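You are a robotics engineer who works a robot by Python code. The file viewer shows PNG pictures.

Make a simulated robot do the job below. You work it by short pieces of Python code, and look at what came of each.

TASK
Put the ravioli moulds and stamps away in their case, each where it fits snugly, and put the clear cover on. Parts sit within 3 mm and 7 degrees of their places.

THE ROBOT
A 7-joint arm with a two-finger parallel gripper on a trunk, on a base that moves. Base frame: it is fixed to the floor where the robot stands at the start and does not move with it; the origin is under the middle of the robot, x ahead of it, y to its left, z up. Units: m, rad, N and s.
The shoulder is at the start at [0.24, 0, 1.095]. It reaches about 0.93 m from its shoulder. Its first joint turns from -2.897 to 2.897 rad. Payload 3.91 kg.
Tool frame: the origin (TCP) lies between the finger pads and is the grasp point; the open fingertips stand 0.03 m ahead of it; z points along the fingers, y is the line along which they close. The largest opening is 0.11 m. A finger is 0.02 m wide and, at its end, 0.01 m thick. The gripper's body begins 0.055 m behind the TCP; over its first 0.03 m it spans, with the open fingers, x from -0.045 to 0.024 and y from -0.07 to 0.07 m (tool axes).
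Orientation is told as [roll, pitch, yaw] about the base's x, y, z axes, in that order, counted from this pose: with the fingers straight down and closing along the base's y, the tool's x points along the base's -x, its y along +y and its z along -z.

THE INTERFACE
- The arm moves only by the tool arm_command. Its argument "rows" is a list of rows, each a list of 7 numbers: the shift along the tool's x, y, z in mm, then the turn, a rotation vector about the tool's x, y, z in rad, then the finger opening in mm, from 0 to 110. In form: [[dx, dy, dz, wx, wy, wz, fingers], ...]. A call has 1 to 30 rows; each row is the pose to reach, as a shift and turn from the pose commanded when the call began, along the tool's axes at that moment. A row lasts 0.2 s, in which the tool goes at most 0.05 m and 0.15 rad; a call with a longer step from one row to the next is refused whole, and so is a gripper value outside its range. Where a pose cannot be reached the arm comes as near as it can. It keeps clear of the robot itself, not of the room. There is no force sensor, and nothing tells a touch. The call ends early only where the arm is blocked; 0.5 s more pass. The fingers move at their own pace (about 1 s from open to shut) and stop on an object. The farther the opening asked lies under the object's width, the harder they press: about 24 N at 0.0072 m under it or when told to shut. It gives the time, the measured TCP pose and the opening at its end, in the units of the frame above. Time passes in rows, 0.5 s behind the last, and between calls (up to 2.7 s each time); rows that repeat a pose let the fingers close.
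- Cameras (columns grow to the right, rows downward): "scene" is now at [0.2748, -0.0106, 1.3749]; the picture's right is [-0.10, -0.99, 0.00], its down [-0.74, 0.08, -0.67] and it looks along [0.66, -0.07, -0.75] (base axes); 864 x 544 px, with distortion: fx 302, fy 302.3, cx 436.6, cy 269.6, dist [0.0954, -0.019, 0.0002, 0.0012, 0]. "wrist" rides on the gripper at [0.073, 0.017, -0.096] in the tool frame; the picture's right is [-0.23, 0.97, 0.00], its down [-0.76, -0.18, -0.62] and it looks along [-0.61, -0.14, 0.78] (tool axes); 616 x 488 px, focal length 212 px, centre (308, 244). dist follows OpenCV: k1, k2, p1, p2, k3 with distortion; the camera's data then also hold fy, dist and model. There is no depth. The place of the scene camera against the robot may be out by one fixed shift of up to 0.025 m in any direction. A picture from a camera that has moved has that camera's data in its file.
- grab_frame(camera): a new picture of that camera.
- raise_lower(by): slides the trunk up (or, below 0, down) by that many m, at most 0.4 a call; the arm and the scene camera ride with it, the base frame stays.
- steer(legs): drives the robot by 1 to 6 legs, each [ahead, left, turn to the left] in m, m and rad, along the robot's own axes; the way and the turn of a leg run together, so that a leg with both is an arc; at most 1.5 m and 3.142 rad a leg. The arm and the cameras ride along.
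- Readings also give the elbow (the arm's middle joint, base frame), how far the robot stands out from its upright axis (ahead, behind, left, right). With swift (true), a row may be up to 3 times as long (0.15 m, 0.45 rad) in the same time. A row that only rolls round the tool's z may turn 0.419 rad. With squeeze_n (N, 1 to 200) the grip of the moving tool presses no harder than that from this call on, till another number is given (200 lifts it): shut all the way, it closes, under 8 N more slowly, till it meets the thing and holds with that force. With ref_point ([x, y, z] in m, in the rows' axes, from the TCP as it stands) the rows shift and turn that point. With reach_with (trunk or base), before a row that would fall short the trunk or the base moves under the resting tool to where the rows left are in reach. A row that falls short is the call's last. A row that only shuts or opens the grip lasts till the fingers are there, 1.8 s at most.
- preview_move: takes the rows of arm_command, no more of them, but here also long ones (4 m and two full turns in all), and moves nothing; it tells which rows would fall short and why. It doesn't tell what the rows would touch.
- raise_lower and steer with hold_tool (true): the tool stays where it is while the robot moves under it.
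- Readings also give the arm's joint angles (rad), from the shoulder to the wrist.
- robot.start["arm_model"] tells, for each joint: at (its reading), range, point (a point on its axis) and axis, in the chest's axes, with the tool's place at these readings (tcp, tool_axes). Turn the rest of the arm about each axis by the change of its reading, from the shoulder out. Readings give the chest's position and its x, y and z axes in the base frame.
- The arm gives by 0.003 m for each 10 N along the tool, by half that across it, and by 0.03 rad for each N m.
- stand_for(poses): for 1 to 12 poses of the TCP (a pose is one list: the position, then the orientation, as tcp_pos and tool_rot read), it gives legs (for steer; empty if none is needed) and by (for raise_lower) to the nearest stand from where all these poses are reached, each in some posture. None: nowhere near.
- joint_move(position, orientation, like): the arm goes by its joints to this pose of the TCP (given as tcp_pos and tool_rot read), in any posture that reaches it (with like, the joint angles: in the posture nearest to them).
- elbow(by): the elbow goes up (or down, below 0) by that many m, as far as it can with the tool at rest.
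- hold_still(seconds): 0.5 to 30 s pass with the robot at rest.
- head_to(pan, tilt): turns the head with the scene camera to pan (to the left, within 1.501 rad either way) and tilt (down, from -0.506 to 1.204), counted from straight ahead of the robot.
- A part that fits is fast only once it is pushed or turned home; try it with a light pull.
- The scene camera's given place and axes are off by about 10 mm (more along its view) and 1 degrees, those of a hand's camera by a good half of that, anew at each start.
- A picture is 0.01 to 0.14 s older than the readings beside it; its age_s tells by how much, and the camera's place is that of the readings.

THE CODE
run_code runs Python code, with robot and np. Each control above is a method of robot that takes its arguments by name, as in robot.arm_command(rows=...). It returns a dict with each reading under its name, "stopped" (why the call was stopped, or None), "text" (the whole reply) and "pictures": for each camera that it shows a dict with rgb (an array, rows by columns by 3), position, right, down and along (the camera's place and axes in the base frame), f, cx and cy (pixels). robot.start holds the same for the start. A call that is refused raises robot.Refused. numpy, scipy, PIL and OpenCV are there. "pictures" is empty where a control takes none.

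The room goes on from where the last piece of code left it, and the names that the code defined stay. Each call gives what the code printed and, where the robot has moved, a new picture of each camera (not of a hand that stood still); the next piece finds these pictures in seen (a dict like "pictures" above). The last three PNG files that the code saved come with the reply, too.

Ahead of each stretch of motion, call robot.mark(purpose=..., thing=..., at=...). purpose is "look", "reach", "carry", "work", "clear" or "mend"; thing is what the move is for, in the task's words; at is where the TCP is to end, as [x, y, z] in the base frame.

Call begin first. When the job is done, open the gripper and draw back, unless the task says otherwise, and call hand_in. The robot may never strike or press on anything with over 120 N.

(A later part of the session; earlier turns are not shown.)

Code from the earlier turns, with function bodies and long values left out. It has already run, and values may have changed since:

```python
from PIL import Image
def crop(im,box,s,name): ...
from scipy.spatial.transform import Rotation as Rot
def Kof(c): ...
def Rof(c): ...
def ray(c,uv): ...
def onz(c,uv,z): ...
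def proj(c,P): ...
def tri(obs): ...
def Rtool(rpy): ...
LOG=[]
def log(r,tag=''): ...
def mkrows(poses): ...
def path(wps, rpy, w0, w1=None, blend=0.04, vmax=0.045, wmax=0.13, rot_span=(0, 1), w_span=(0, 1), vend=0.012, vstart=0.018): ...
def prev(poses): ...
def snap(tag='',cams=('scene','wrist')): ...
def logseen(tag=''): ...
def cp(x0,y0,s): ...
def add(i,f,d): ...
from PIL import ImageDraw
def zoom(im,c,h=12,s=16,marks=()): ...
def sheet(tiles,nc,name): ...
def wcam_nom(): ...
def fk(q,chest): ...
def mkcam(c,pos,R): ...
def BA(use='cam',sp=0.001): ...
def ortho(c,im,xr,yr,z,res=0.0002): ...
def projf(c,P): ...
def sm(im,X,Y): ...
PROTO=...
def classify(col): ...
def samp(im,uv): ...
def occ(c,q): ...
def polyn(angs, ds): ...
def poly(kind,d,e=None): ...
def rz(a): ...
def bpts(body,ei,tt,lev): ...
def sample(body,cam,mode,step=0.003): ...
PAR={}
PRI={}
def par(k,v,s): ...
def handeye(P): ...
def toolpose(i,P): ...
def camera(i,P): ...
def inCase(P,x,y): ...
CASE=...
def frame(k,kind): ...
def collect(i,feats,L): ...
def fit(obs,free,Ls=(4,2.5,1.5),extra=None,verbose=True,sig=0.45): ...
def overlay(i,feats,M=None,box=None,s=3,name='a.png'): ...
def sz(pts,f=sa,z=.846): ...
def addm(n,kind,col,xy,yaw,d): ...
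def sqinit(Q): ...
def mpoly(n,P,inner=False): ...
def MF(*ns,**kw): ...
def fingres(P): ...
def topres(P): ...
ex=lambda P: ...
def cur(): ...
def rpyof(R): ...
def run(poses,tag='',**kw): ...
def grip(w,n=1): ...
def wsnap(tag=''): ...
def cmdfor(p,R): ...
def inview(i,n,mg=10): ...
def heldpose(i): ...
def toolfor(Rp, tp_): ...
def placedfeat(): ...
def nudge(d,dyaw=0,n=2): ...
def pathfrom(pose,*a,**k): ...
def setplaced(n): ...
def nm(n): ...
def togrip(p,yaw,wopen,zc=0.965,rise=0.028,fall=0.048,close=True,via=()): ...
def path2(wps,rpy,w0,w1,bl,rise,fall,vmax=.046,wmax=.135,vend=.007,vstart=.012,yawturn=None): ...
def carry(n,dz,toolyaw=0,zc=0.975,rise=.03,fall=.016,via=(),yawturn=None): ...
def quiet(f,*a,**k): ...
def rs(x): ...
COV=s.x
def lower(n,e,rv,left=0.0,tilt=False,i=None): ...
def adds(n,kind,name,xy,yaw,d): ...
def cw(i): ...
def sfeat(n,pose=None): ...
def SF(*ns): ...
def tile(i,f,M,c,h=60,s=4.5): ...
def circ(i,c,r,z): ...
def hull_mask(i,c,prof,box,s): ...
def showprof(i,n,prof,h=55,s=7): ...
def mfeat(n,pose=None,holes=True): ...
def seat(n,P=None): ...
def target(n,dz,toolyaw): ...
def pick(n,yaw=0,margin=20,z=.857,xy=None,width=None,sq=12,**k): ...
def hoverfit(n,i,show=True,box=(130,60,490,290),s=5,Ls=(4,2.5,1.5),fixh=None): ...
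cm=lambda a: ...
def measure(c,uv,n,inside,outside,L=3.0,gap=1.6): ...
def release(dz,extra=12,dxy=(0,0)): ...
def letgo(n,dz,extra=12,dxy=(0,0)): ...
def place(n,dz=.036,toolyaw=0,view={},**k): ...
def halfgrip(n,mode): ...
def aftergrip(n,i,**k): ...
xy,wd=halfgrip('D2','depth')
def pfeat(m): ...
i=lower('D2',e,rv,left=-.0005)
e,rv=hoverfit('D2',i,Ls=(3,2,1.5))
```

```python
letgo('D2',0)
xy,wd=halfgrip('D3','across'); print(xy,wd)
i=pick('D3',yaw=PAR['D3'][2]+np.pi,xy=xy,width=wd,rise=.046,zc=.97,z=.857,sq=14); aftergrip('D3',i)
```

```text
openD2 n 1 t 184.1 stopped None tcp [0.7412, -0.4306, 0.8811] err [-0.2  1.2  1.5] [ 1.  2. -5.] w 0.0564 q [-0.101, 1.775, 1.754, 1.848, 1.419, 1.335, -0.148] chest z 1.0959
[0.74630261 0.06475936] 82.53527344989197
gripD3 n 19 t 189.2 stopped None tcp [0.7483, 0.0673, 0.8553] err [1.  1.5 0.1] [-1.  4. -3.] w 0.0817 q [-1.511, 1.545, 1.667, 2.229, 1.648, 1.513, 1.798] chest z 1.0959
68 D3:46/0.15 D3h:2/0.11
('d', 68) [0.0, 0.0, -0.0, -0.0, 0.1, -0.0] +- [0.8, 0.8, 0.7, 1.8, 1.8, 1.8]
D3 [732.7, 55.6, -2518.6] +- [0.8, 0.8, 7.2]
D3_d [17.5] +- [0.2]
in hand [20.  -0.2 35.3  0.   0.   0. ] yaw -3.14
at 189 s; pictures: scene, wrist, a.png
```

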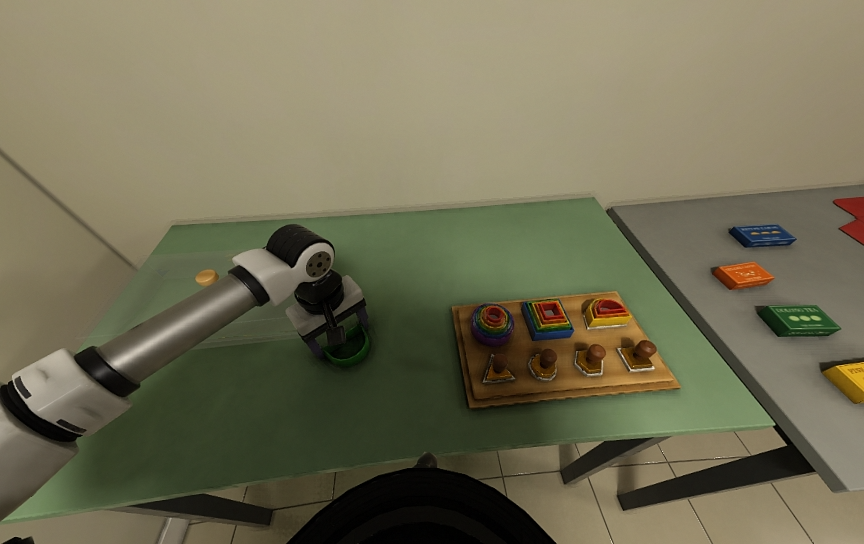

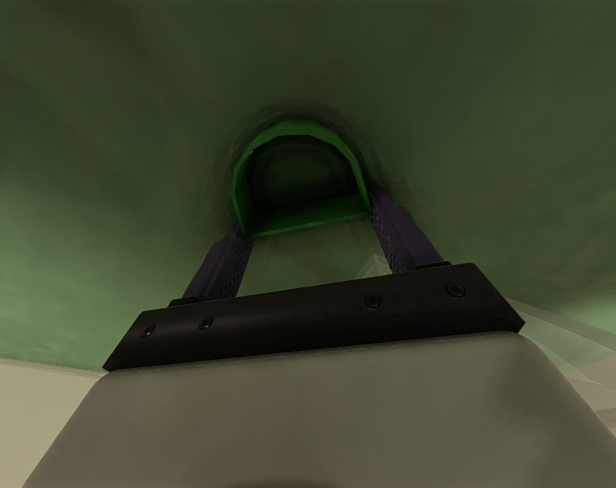

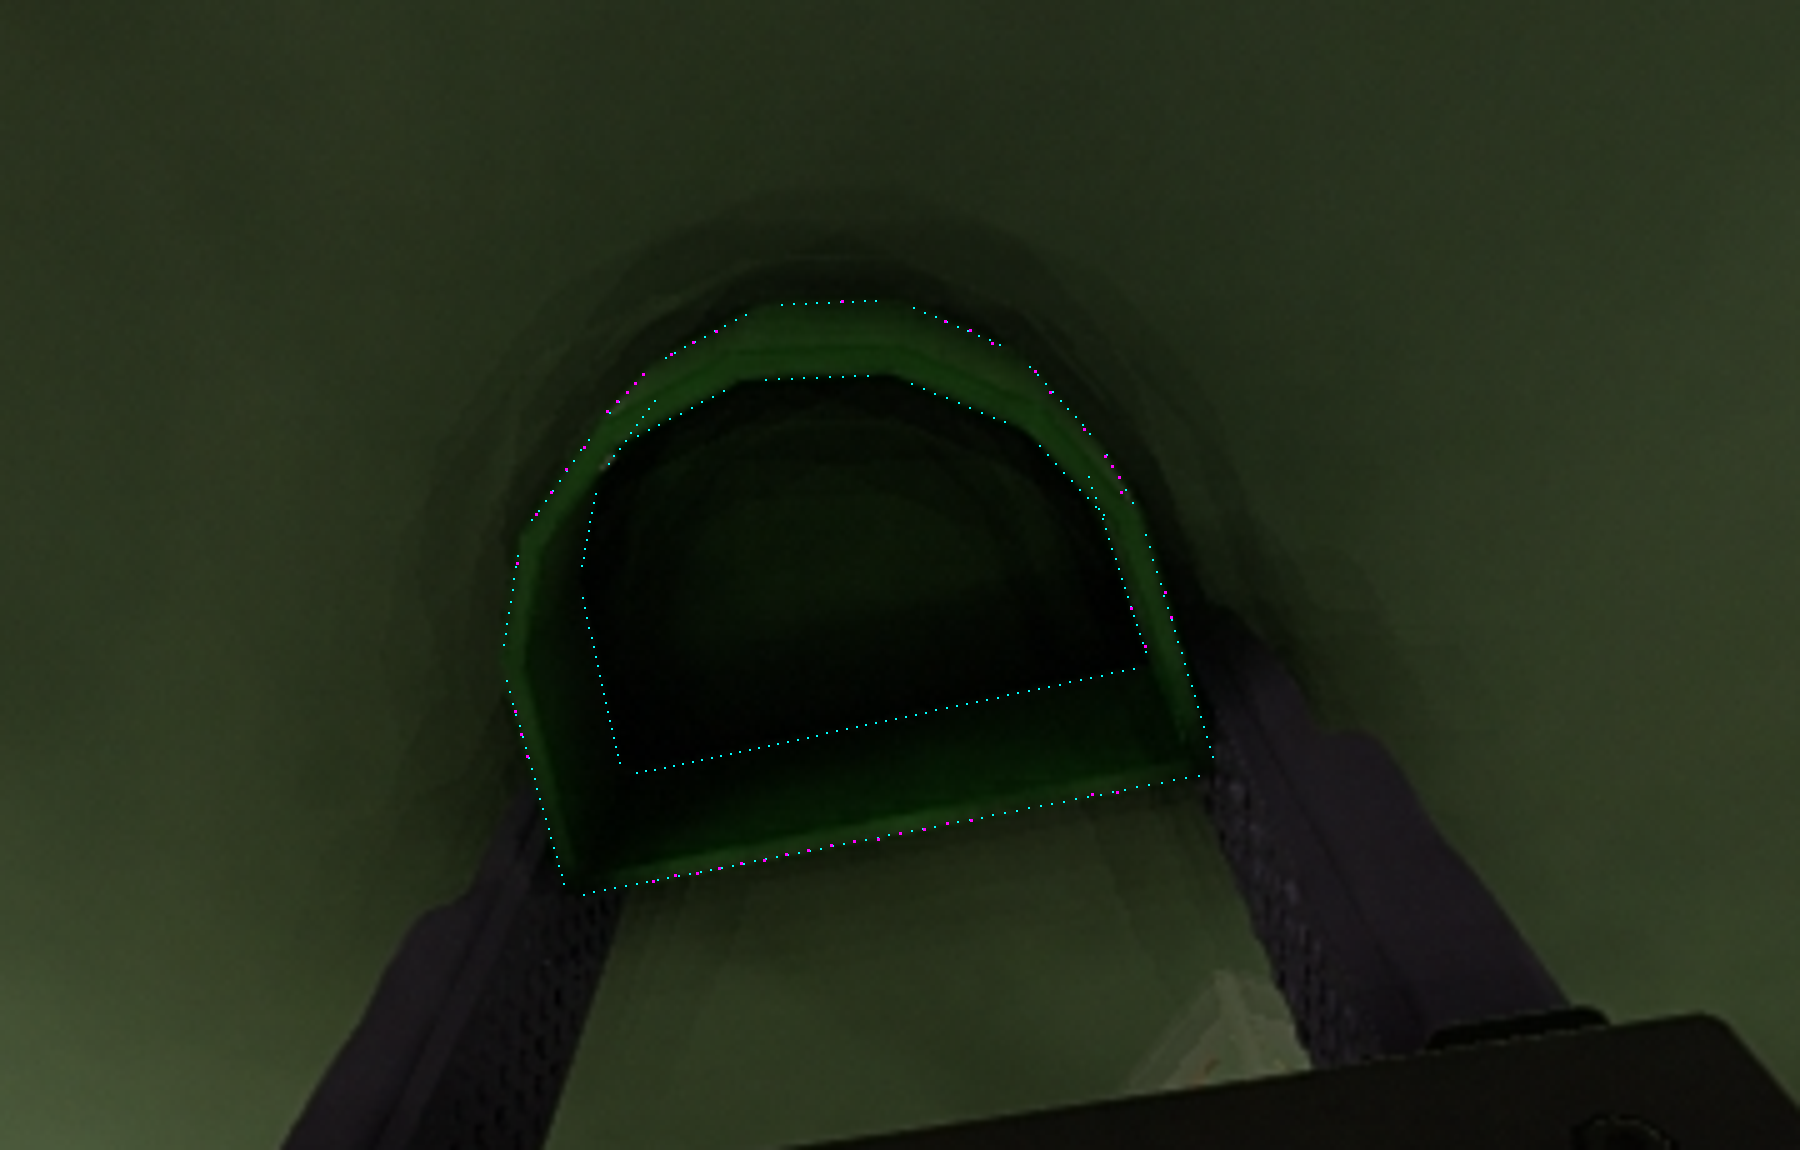

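```python
i=carry('D3',.039,0,zc=.97,rise=.035,fall=.024,yawturn=2.54); e,rv=hoverfit('D3',i,Ls=(4,2,1.5),box=(0,0,616,300),s=3)
```

```text
hoverD3 n 23 t 194.2 stopped None tcp [0.7117, -0.4337, 0.9113] err [ 0.  -1.3 -0.2] [-1.  7.  1.] w 0.0818 q [-0.089, 1.861, 1.735, 1.915, 1.346, 1.323, -1.792] chest z 1.1
69 plate:66/0.10 halfB:3/0.30 fr_tri:15/1.01 fr_round:5/0.24 fr_hex:16/0.30 fr_square:35/0.19 S4:44/0.31 D3:28/0.28 D3h:23/0.47
('d', 69) [1.6, -1.1, -0.5, -1.0, 1.1, -1.2] +- [0.1, 0.1, 0.2, 1.1, 1.3, 0.6]
h [19.8, -0.3, 35.7, 0.4, 3.8, 21.8] +- [0.2, 0.2, 0.4, 5.3, 7.0, 13.5]
PART minus SEAT mm [ 1.5 -0.5 37. ] rot mrad [ 0. 10. 23.]  tool minus cmd [ 0.8 -1.7  0.3]
at 194 s; pictures: scene, wrist, a.png
```

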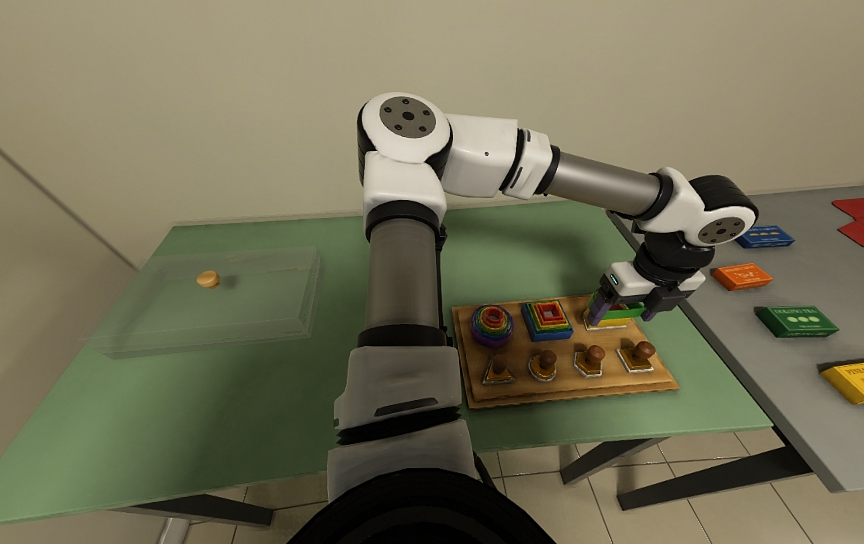

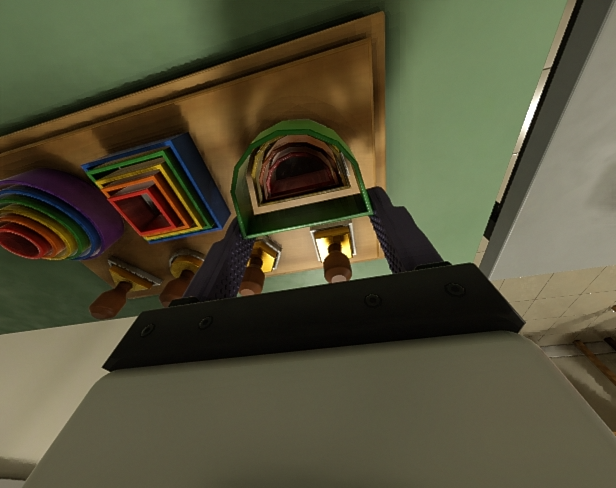

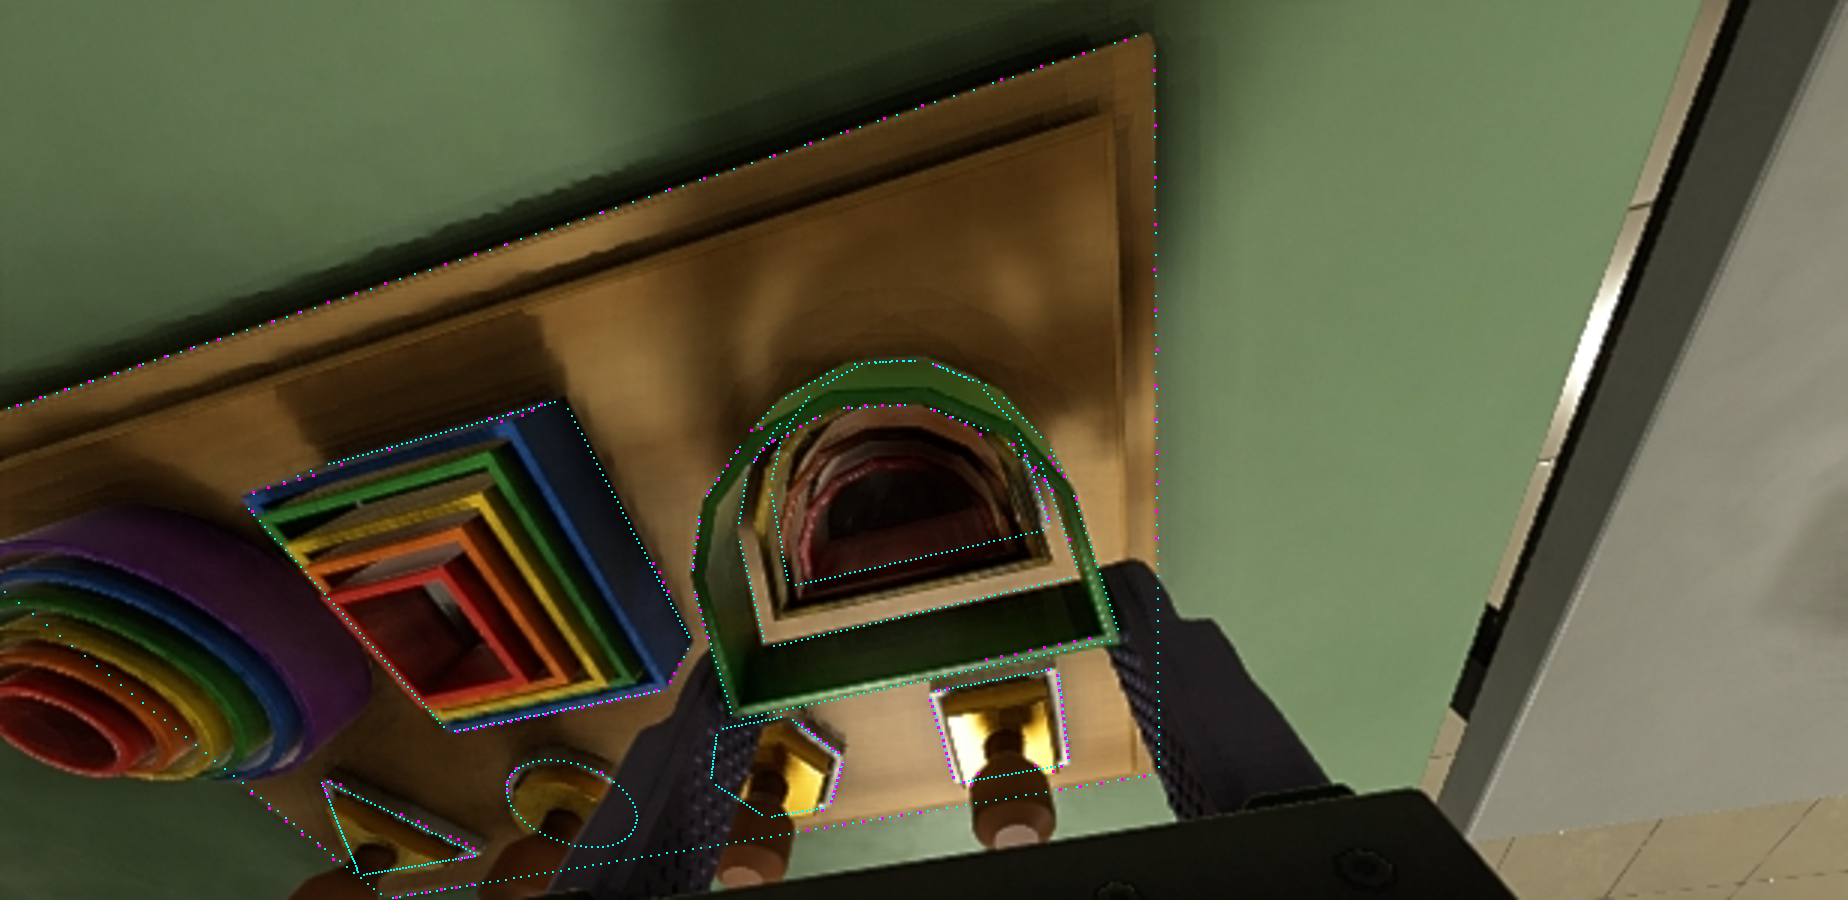

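```python
ANY=list(PROTO)
PAR['h']=PRI['h'].copy()
hp=heldpose(69); f={'o':(lambda P:(mpoly('D3',P),0,P['H'][0],*hp(P)),'sil',ANY,ANY,0.002),'i':(lambda P:(mpoly('D3',P,True),0,P['H'][0],*hp(P)),'hole',ANY,ANY,0.002)}
M=fit({69:f},['h'],Ls=(1.5,1.2))
overlay(69,f,M,(215,105,395,255),9,'a.png')
Rp,tp_=hp(PAR); Rs,ts=seat('D3'); e=tp_-ts; rv=Rot.from_matrix(Rp@Rs.T).as_euler('xyz'); print(e*1000,rv*1000)
```

```text
69 o:93/0.24 i:99/0.13
h [20.1, -0.1, 35.3, -1.7, 0.4, -3.5] +- [0.1, 0.1, 0.2, 3.0, 2.9, 3.2]
[ 1.75534028 -0.78960232 37.41029646] [-2.15406902  6.09610106 -2.72739649]
at 194 s; pictures: a.png
```

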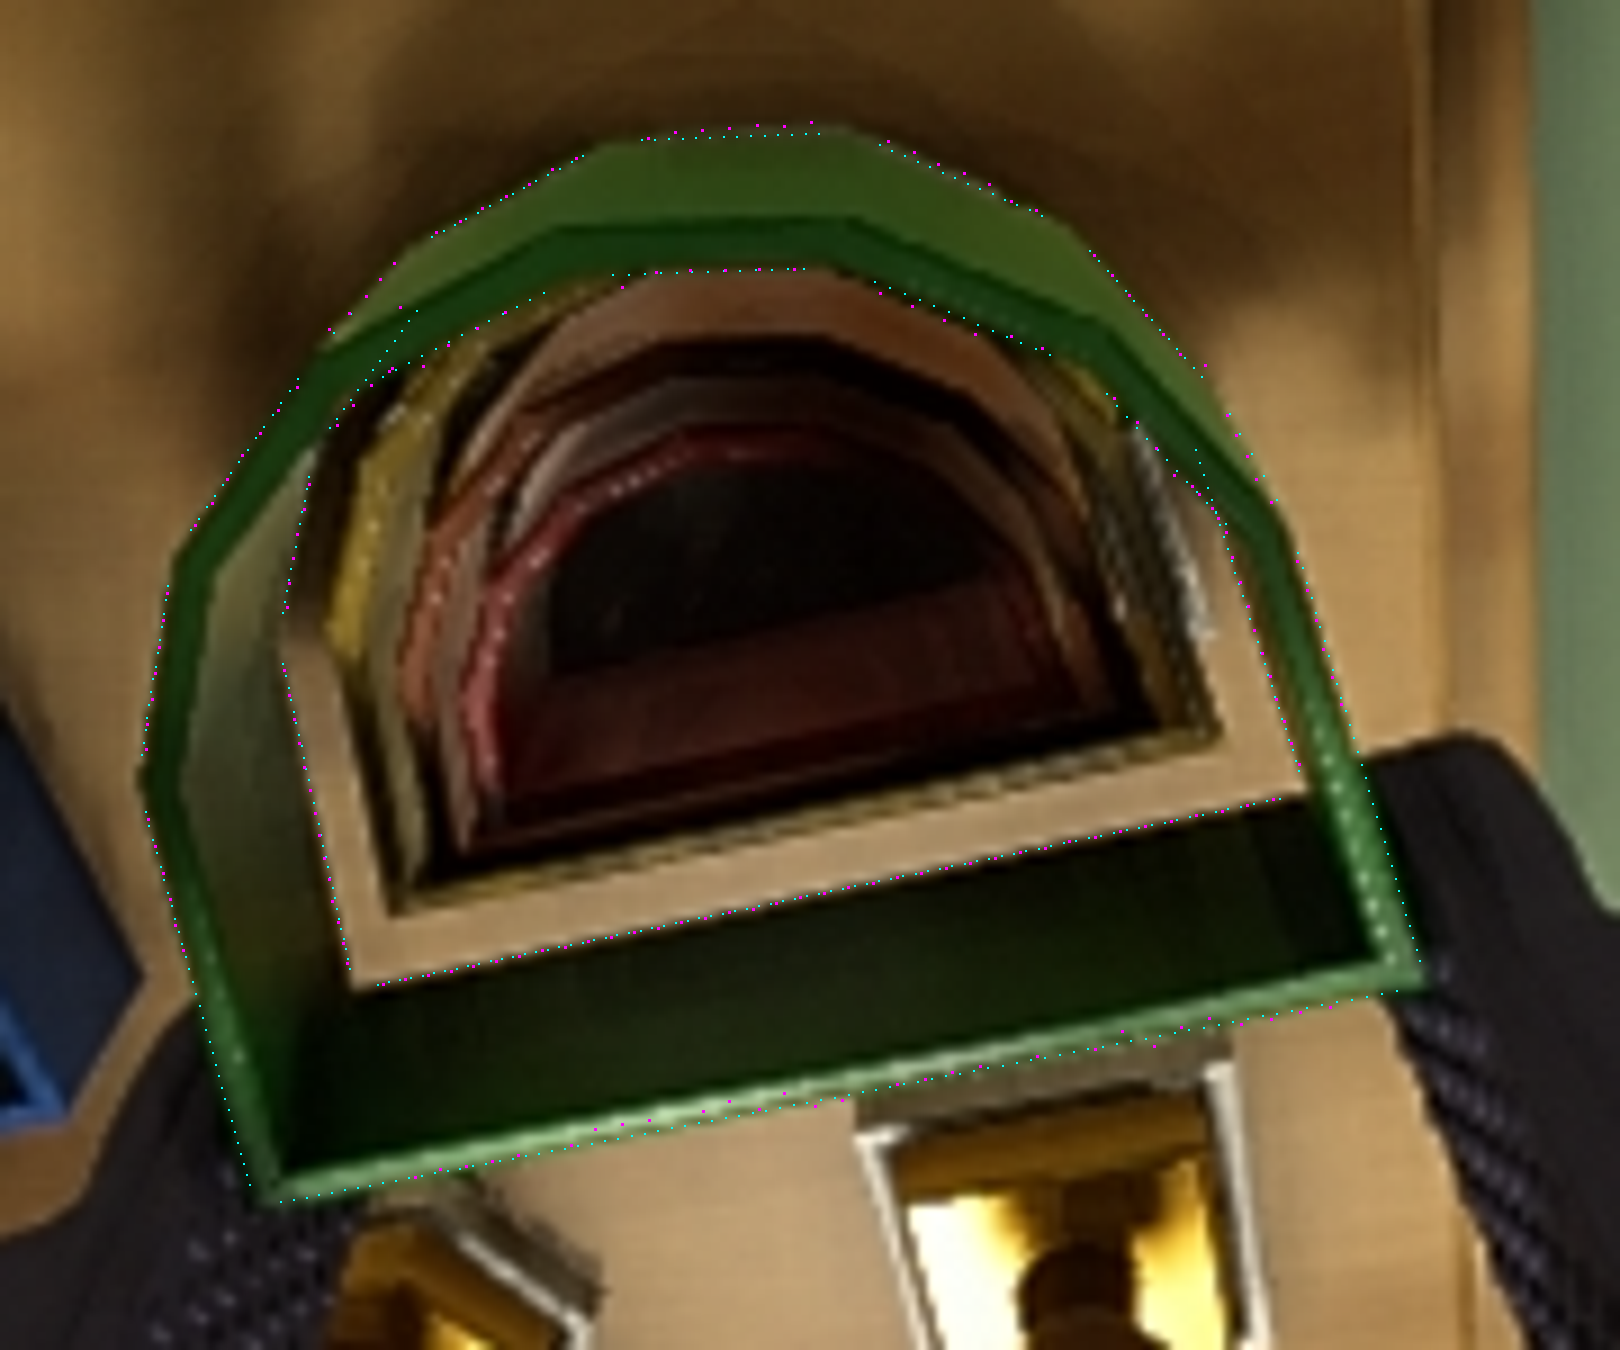

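```python
import inspect
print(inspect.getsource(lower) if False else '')
print(e,rv)
i=lower('D3',e,rv,left=-.001)
print(i)
r=hoverfit('D3',i,Ls=(3,2,1.5),fixh=True)
print(r)
```

```text
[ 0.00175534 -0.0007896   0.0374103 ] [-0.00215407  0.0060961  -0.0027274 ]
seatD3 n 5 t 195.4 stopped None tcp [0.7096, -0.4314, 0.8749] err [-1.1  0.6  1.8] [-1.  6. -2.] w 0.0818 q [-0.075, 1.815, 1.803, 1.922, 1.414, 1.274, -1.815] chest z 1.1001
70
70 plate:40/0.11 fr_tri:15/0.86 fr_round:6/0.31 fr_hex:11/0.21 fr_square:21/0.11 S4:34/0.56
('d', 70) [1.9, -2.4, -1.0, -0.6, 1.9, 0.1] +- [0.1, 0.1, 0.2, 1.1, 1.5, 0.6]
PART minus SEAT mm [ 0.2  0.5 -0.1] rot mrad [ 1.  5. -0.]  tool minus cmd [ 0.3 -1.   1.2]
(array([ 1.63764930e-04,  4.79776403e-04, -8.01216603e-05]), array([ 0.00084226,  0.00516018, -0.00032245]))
at 195 s; pictures: scene, wrist, a.png
```

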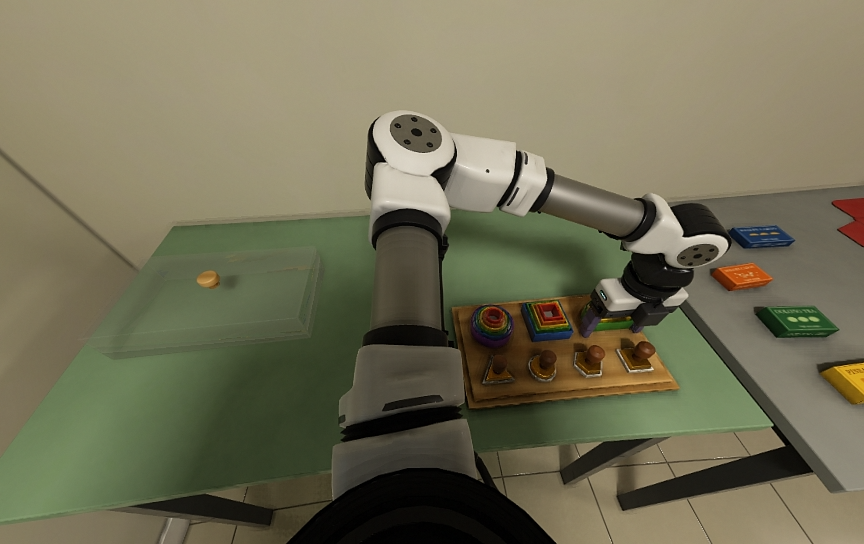

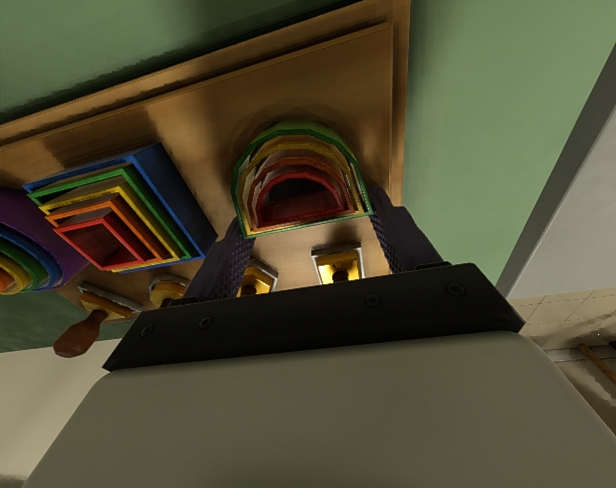

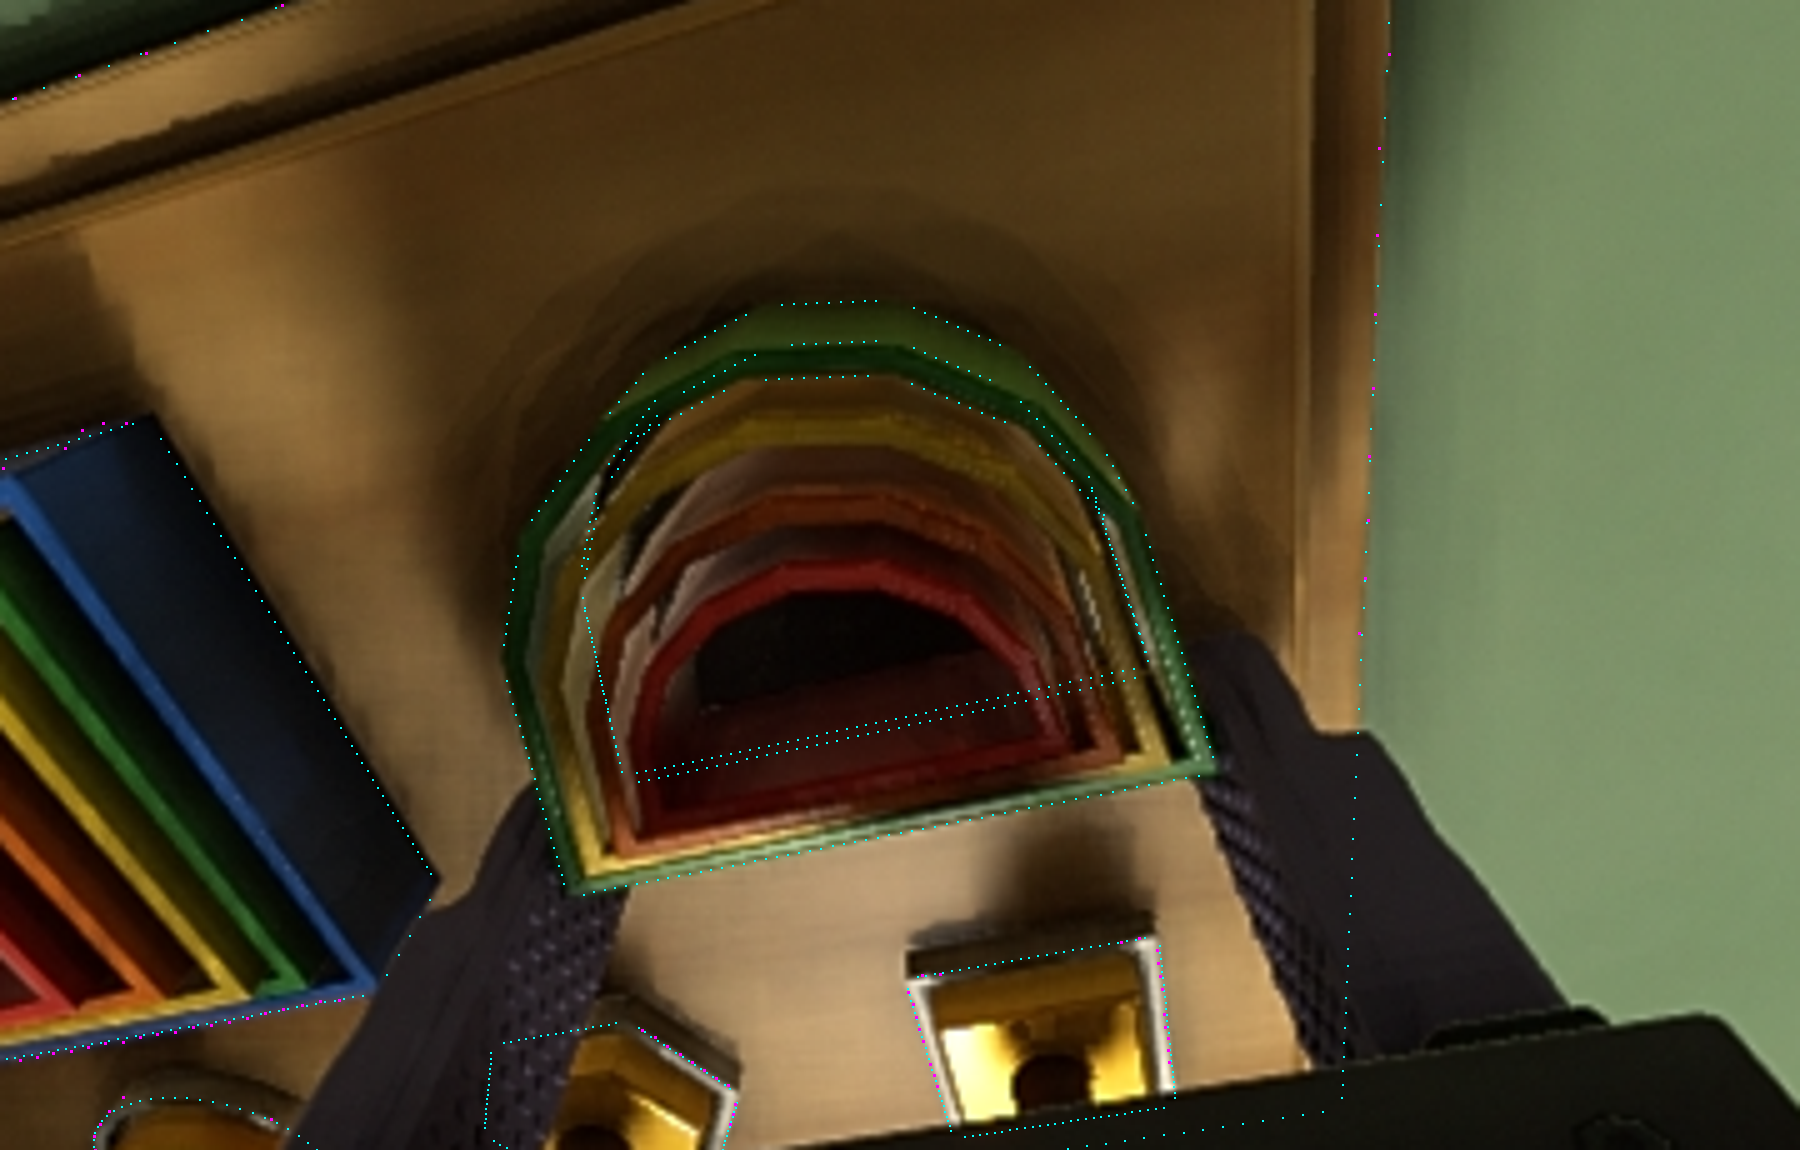

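```python
print([ (k, LOG[k].get('cam'), LOG[k].get('tag')) for k in range(len(LOG))][-8:] if isinstance(LOG,list) else list(LOG.keys()))
print(LOG[70].keys())
print(COV)
print({k:np.round(v,4) if np.size(v)<10 else np.shape(v) for k,v in PAR.items() if isinstance(k,str)})
im=seen['scene']['rgb']
crop(im,(60,220,340,380),6,'a.png')
```

```text
[(63, 'wrist', 'hoverD1'), (64, 'wrist', 'seatD1'), (65, 'wrist', 'gripD2'), (66, 'wrist', 'hoverD2'), (67, 'wrist', 'seatD2'), (68, 'wrist', 'gripD3'), (69, 'wrist', 'hoverD3'), (70, 'wrist', 'seatD3')]
dict_keys(['position', 'right', 'down', 'along', 'f', 'cx', 'cy', 'age_s', 'rgb', 'cam', 'tcp', 'rpy', 'w', 'tag', 'id', 'Rt', 'pt', 'f32', 'occ'])
[0.85682781 0.30139783 0.00441736 0.0936229  0.16783876 0.07230635
 0.09976441]
{'w': array([ 0.001 ,  0.0012, -0.0025, -0.0016, -0.0079, -0.0032]), 's': array([ 0.0041, -0.0012, -0.0223, -0.0009, -0.0125,  0.0014]), 'fing': array([-0.0004,  0.0007,  0.    ]), 'zt': array([0.8194]), 'case': array([ 0.703 , -0.3276,  0.0197]), 'plate': array([0.0996, 0.1746, 0.0105]), 'zu': array([0.0196]), 'hs': array([0.005]), 'hf': array([0.0062]), 'coneB': array([0.0346, 0.1081, 0.0362]), 'sqB': array([0.0346, 0.003 , 0.0322]), 'halfB': array([ 0.0256, -0.1059,  0.0143,  0.0199]), 'fr': array([-0.0523,  0.1202,  0.04  , -0.04  , -0.1201, -0.0522]), 'frs': array([0.0163, 0.0227, 0.0216, 0.0203]), 'H': array([0.0252]), 'wall': array([0.0025]), 'tops': array([0.0112, 0.0118]), 'R0': array([ 0.7355, -0.2188,  0.0197]), 'R0_d': array([0.0143]), 'R1': array([ 0.7355, -0.2188,  0.0197]), 'R1_d': array([0.0194]), 'R2': array([ 0.7355, -0.2188,  0.0197]), 'R2_d': array([0.0243]), 'R3': array([ 0.7355, -0.2188,  0.0197]), 'R3_d': array([0.0294]), 'R4': array([ 0.7355, -0.2188,  0.0197]), 'R4_d': array([0.0342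]), 'R5': array([ 0.7355, -0.2188,  0.0197]), 'R5_d': array([0.0393]), 'S0': array([ 0.7375, -0.3239,  0.0197]), 'S0_d': array([0.0153]), 'S1': array([ 0.7375, -0.3239,  0.0197]), 'S1_d': array([0.0204]), 'S2': array([ 0.7375, -0.3239,  0.0197]), 'S2_d': array([0.0255]), 'S3': array([ 0.7375, -0.3239,  0.0197]), 'S3_d': array([0.0304]), 'S4': array([ 0.7371, -0.323 ,  0.0141]), 'S4_d': array([0.0351]), 'D0': array([ 0.7307, -0.433 ,  0.0197]), 'D0_d': array([0.0024]), 'D1': array([ 0.7307, -0.433 ,  0.0197]), 'D1_d': array([0.0075]), 'D2': array([ 0.7307, -0.433 ,  0.0197]), 'D2_d': array([0.0125]), 'D3': array([ 0.7327,  0.0556, -2.5186]), 'D3_d': array([0.0175]), 'h': array([ 0.02  , -0.0002,  0.0353,  0.    ,  0.    ,  0.    ]), 'HS': array([0.0128]), 'T0': array([ 0.6485, -0.2084,  0.0197]), 'T0_d': array([0.0124]), 'T1': array([ 0.6499, -0.2886,  0.0197]), 'T1_d': array([0.0187]), 'T2': array([ 0.6515, -0.3686,  0.0197]), 'T2_d': array([0.0177]), 'T3': array([ 0.6531, -0.4487,  0.0197]), 'T3_d': array([0.0162])}
at 195 s; pictures: a.png
```

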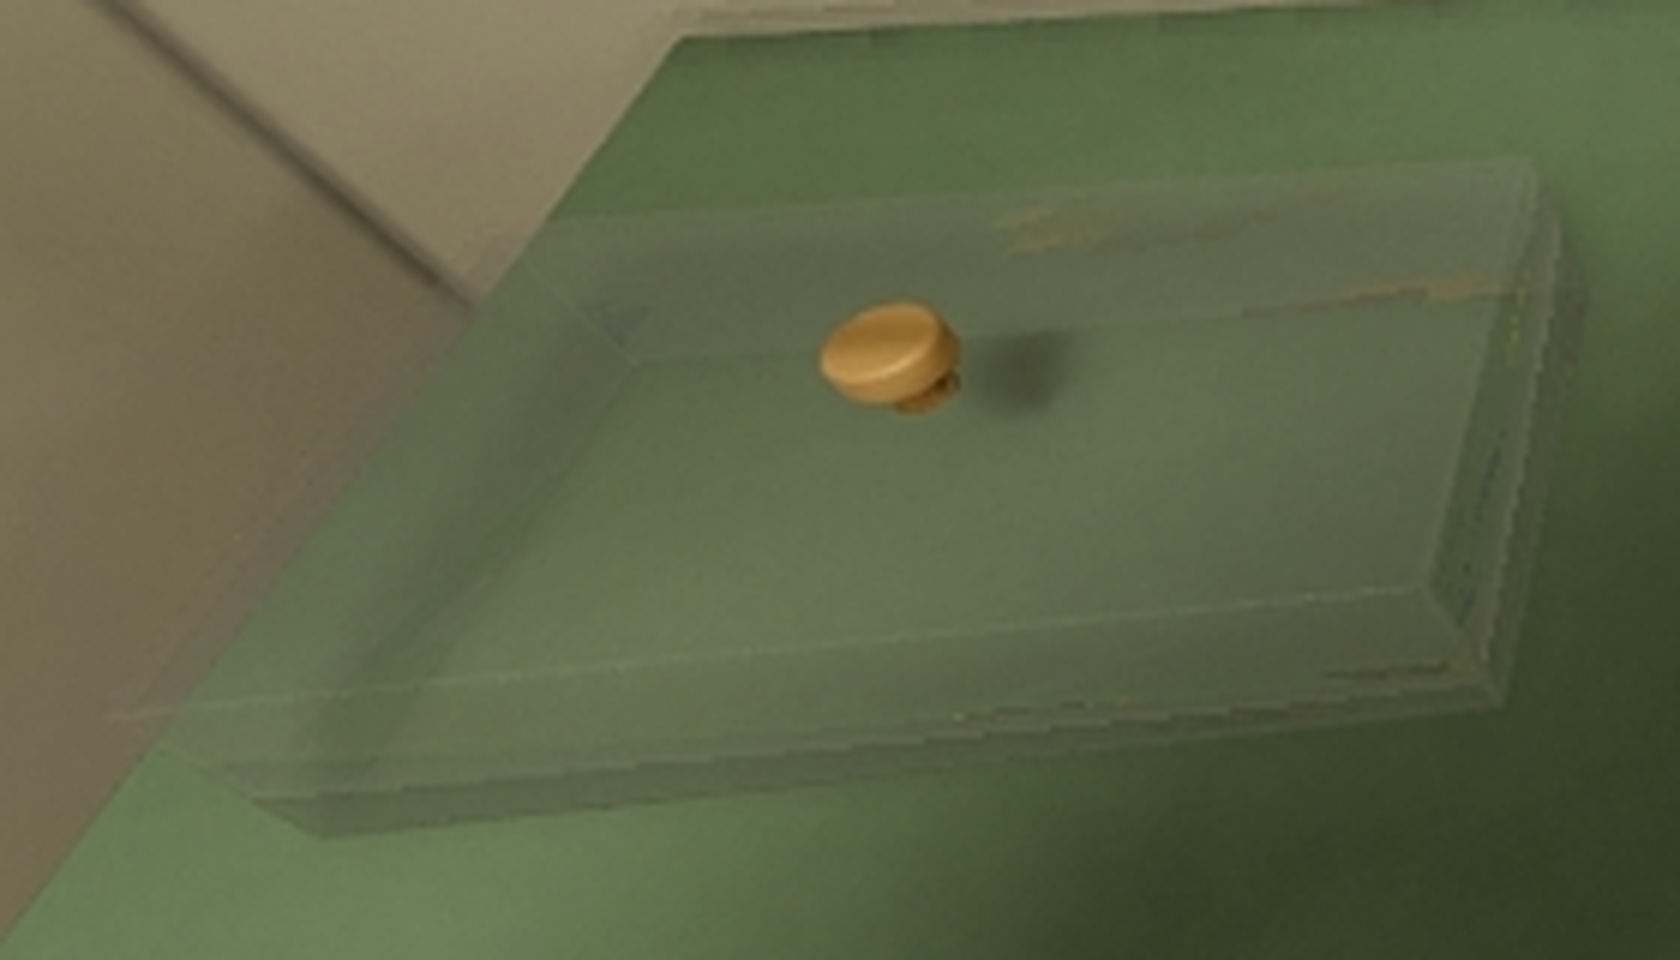

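```python
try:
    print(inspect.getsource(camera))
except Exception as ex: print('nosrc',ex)
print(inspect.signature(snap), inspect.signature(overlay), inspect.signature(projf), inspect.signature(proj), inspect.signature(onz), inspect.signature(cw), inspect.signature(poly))
ids=snap('coverscene',('scene',))
print(ids)
print([(k,LOG[k]['cam'],LOG[k]['tag']) for k in range(len(LOG))])
print(camera(len(LOG)-1,PAR))
print(camera(70,PAR))
print(cw(70).keys())
print(CASE[0])
print([k for k in PAR if not isinstance(k,str)][-10:])
```

```text
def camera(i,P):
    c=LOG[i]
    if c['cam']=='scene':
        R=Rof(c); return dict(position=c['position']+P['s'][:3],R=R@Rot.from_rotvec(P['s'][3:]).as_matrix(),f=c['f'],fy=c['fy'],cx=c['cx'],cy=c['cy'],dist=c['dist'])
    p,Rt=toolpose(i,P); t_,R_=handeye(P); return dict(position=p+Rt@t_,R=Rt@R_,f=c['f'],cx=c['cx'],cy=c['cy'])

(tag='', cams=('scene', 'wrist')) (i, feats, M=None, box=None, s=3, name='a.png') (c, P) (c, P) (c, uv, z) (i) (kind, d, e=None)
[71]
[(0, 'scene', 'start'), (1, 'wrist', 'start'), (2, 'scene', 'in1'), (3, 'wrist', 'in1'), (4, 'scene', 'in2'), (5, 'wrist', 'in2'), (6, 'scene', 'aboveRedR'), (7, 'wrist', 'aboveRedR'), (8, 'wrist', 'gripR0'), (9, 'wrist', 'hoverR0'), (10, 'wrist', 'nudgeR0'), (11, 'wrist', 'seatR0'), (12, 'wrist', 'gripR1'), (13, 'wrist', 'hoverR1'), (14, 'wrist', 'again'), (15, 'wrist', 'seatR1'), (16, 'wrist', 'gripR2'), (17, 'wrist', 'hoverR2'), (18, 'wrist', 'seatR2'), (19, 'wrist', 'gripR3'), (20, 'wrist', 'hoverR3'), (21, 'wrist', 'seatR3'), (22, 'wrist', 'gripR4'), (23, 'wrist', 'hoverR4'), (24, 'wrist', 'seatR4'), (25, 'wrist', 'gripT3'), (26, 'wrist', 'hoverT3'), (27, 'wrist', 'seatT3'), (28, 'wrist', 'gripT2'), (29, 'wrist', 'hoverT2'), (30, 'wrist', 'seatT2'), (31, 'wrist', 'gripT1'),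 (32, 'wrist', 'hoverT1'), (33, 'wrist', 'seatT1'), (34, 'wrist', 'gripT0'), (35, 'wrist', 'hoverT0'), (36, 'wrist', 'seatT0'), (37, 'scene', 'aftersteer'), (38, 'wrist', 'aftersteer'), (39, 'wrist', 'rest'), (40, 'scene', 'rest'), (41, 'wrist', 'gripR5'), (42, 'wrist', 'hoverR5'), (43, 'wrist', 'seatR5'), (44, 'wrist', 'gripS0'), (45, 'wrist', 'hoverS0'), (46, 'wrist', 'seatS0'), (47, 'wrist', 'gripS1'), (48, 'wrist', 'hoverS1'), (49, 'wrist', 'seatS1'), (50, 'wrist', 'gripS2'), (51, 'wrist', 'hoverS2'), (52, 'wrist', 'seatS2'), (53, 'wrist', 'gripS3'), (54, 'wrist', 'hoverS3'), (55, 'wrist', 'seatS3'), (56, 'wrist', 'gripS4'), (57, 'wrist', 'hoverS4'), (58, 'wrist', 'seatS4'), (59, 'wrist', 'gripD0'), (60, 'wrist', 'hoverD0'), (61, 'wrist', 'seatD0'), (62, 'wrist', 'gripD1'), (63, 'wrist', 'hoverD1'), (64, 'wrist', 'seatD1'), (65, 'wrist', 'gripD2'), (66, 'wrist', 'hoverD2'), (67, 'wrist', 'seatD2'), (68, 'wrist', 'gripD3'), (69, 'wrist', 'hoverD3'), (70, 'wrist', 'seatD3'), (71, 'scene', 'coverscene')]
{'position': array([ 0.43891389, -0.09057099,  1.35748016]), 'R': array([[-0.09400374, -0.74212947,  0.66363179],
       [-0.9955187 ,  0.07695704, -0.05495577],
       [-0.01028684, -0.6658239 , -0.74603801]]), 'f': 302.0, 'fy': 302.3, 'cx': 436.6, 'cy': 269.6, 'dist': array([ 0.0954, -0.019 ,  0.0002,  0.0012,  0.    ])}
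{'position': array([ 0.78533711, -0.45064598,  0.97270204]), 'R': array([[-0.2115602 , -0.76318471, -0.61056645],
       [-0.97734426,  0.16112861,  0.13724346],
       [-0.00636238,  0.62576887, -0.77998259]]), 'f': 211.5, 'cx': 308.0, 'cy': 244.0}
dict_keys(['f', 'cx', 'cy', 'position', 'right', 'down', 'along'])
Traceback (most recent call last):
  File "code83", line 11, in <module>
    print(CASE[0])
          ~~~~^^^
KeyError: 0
at 195 s; pictures: none, as the robot has not moved
```

```python
def covedges(c):
    x,y,yaw,a,b,h,k=c[:7]; R=rz(yaw); t=np.array([x,y,PAR['zt'][0]])
    C=np.array([[sx*a,sy*b,z] for z in (0,h) for sx,sy in ((1,1),(-1,1),(-1,-1),(1,-1))])@R.T+t
    E=[(j,(j+1)%4) for j in range(4)]+[(4+j,4+(j+1)%4) for j in range(4)]+[(j,j+4) for j in range(4)]
    pts=np.concatenate([C[p]+np.linspace(0,1,40)[:,None]*(C[q]-C[p]) for p,q in E])
    an=np.linspace(0,2*np.pi,30); ring=np.c_[.015*np.cos(an),.015*np.sin(an),np.full(30,k)]+t
    return np.r_[pts,ring]
def show(i,pts,box,s,name,gain=None):
    im=LOG[i]['rgb']
    if gain: 
        sub=im[box[1]:box[3],box[0]:box[2]].astype(float); m=sub.mean((0,1)); im=np.clip((im-m)*gain+128,0,255).astype(np.uint8)
    a=Image.fromarray(im).crop(box); a=a.resize((int(a.width*s),int(a.height*s)),Image.BICUBIC); d=ImageDraw.Draw(a)
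    if pts is not None:
      for u in projf(camera(i,PAR),pts):
        X,Y=(u[0]-box[0])*s,(u[1]-box[1])*s; d.rectangle([X-.7,Y-.7,X+.7,Y+.7],fill=(255,0,255))
    a.save(name)
show(71,covedges(COV),(60,220,340,380),6,'a.png',2.5)
uv=projf(camera(0,PAR),covedges(COV)); b=(*(uv.min(0)-20).astype(int),*(uv.max(0)+20).astype(int)); print(b)
show(0,covedges(COV),b,7,'b.png',2.5)
```

```text
(np.int64(158), np.int64(178), np.int64(382), np.int64(304))
at 195 s; pictures: a.png, b.png
```

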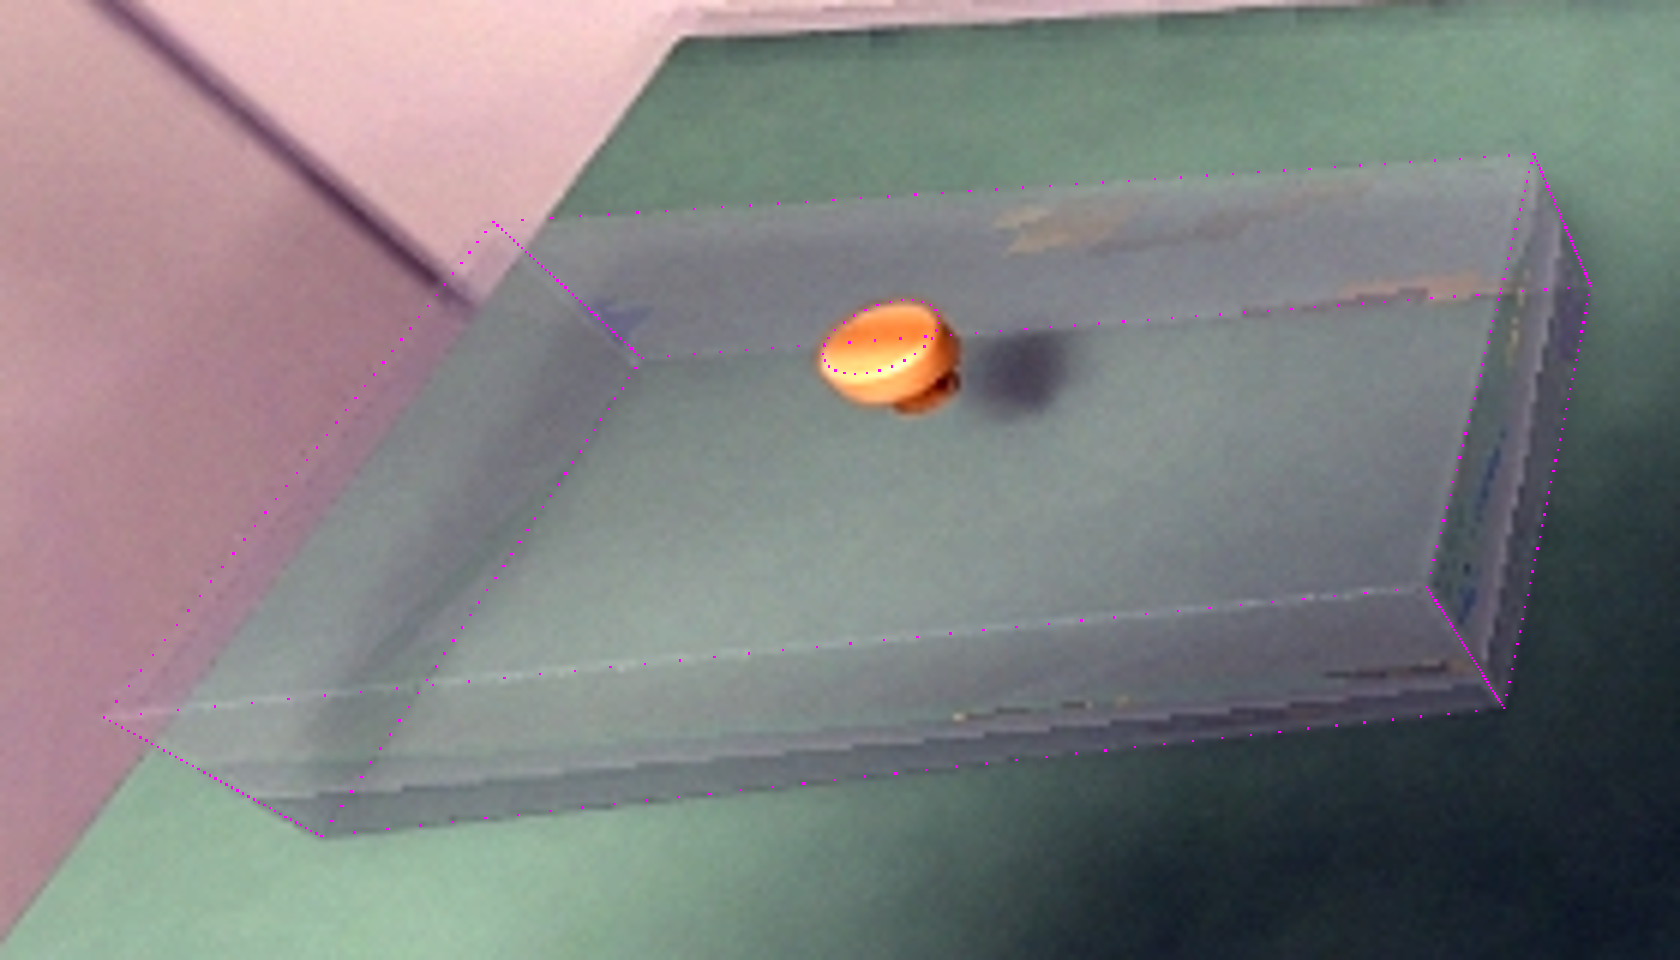

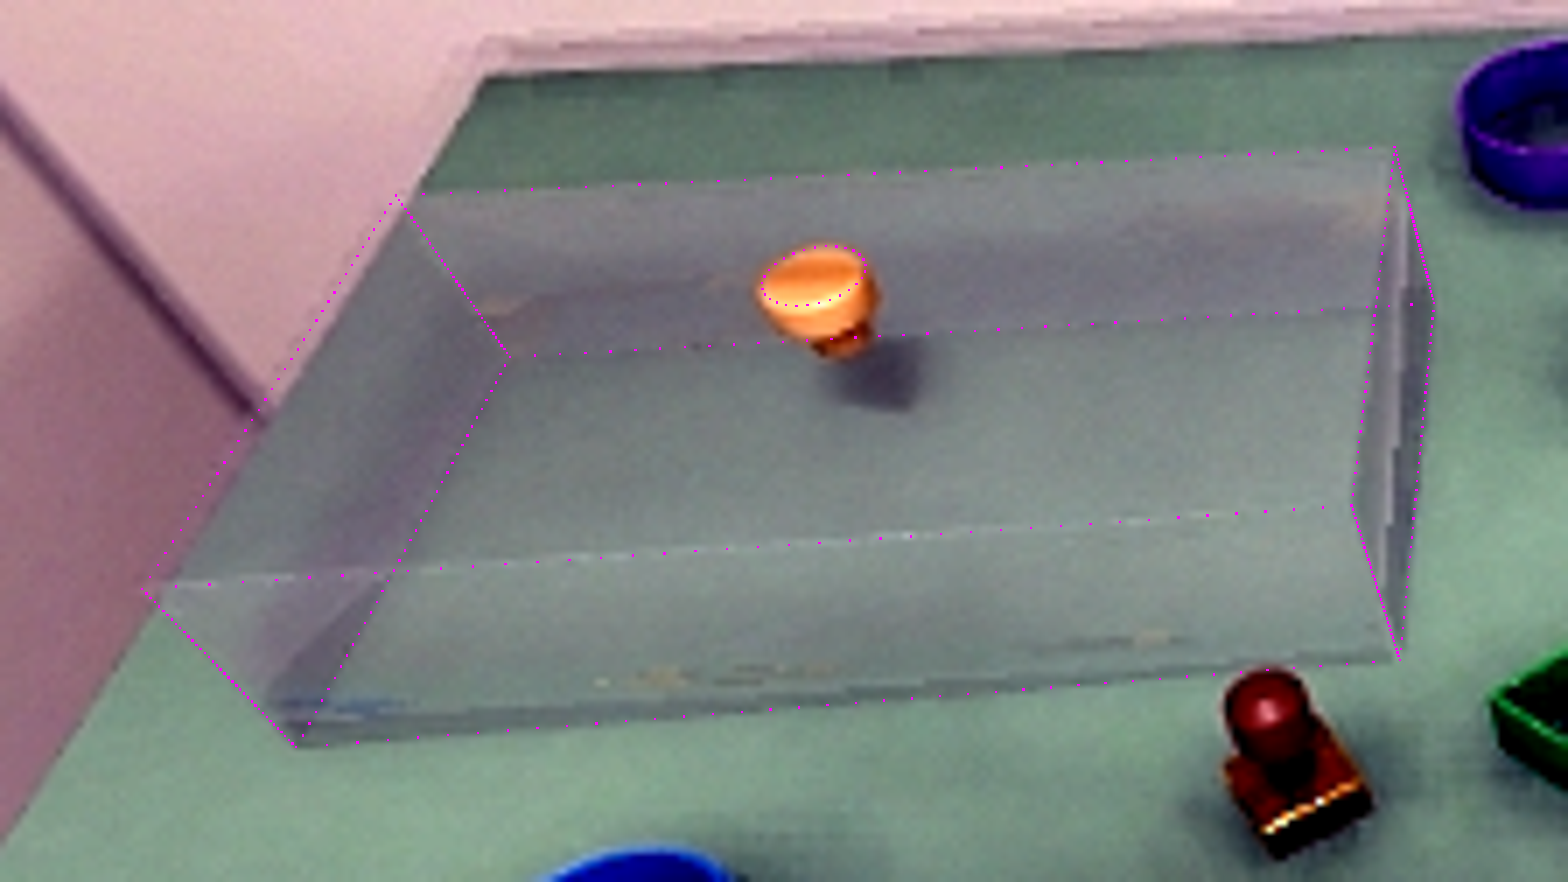

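```python
kn=np.r_[COV[:2],PAR['zt'][0]+COV[6]]
vis=[]
for k in range(len(LOG)):
    if LOG[k]['cam']!='wrist': continue
    c=camera(k,PAR); q=(kn-c['position'])@c['R']; u=projf(c,kn)[0]
    if q[2]>0.03 and 5<u[0]<611 and 5<u[1]<483 and not occ(LOG[k],u[None])[0]: vis.append(k); print(k,LOG[k]['tag'],u.round(0),q[2].round(3))
tiles=[]
for k in vis[:12]:
    u=projf(camera(k,PAR),kn)[0]; b=(int(u[0]-40),int(u[1]-30),int(u[0]+40),int(u[1]+50))
    show(k,covedges(COV),b,6,'t.png'); tiles.append(np.array(Image.open('t.png')))
while len(tiles)%4: tiles.append(np.zeros_like(tiles[0]))
Image.fromarray(np.vstack([np.hstack(tiles[j:j+4]) for j in range(0,len(tiles),4)])).save('a.png')
import os; os.remove('t.png')
```

```text
Traceback (most recent call last):
  File "code87", line 12, in <module>
    Image.fromarray(np.vstack([np.hstack(tiles[j:j+4]) for j in range(0,len(tiles),4)])).save('a.png')
                    ~~~~~~~~~^^^^^^^^^^^^^^^^^^^^^^^^^^^^^^^^^^^^^^^^^^^^^^^^^^^^^^^^^^
ValueError: need at least one array to concatenate
at 195 s; pictures: none, as the robot has not moved
```

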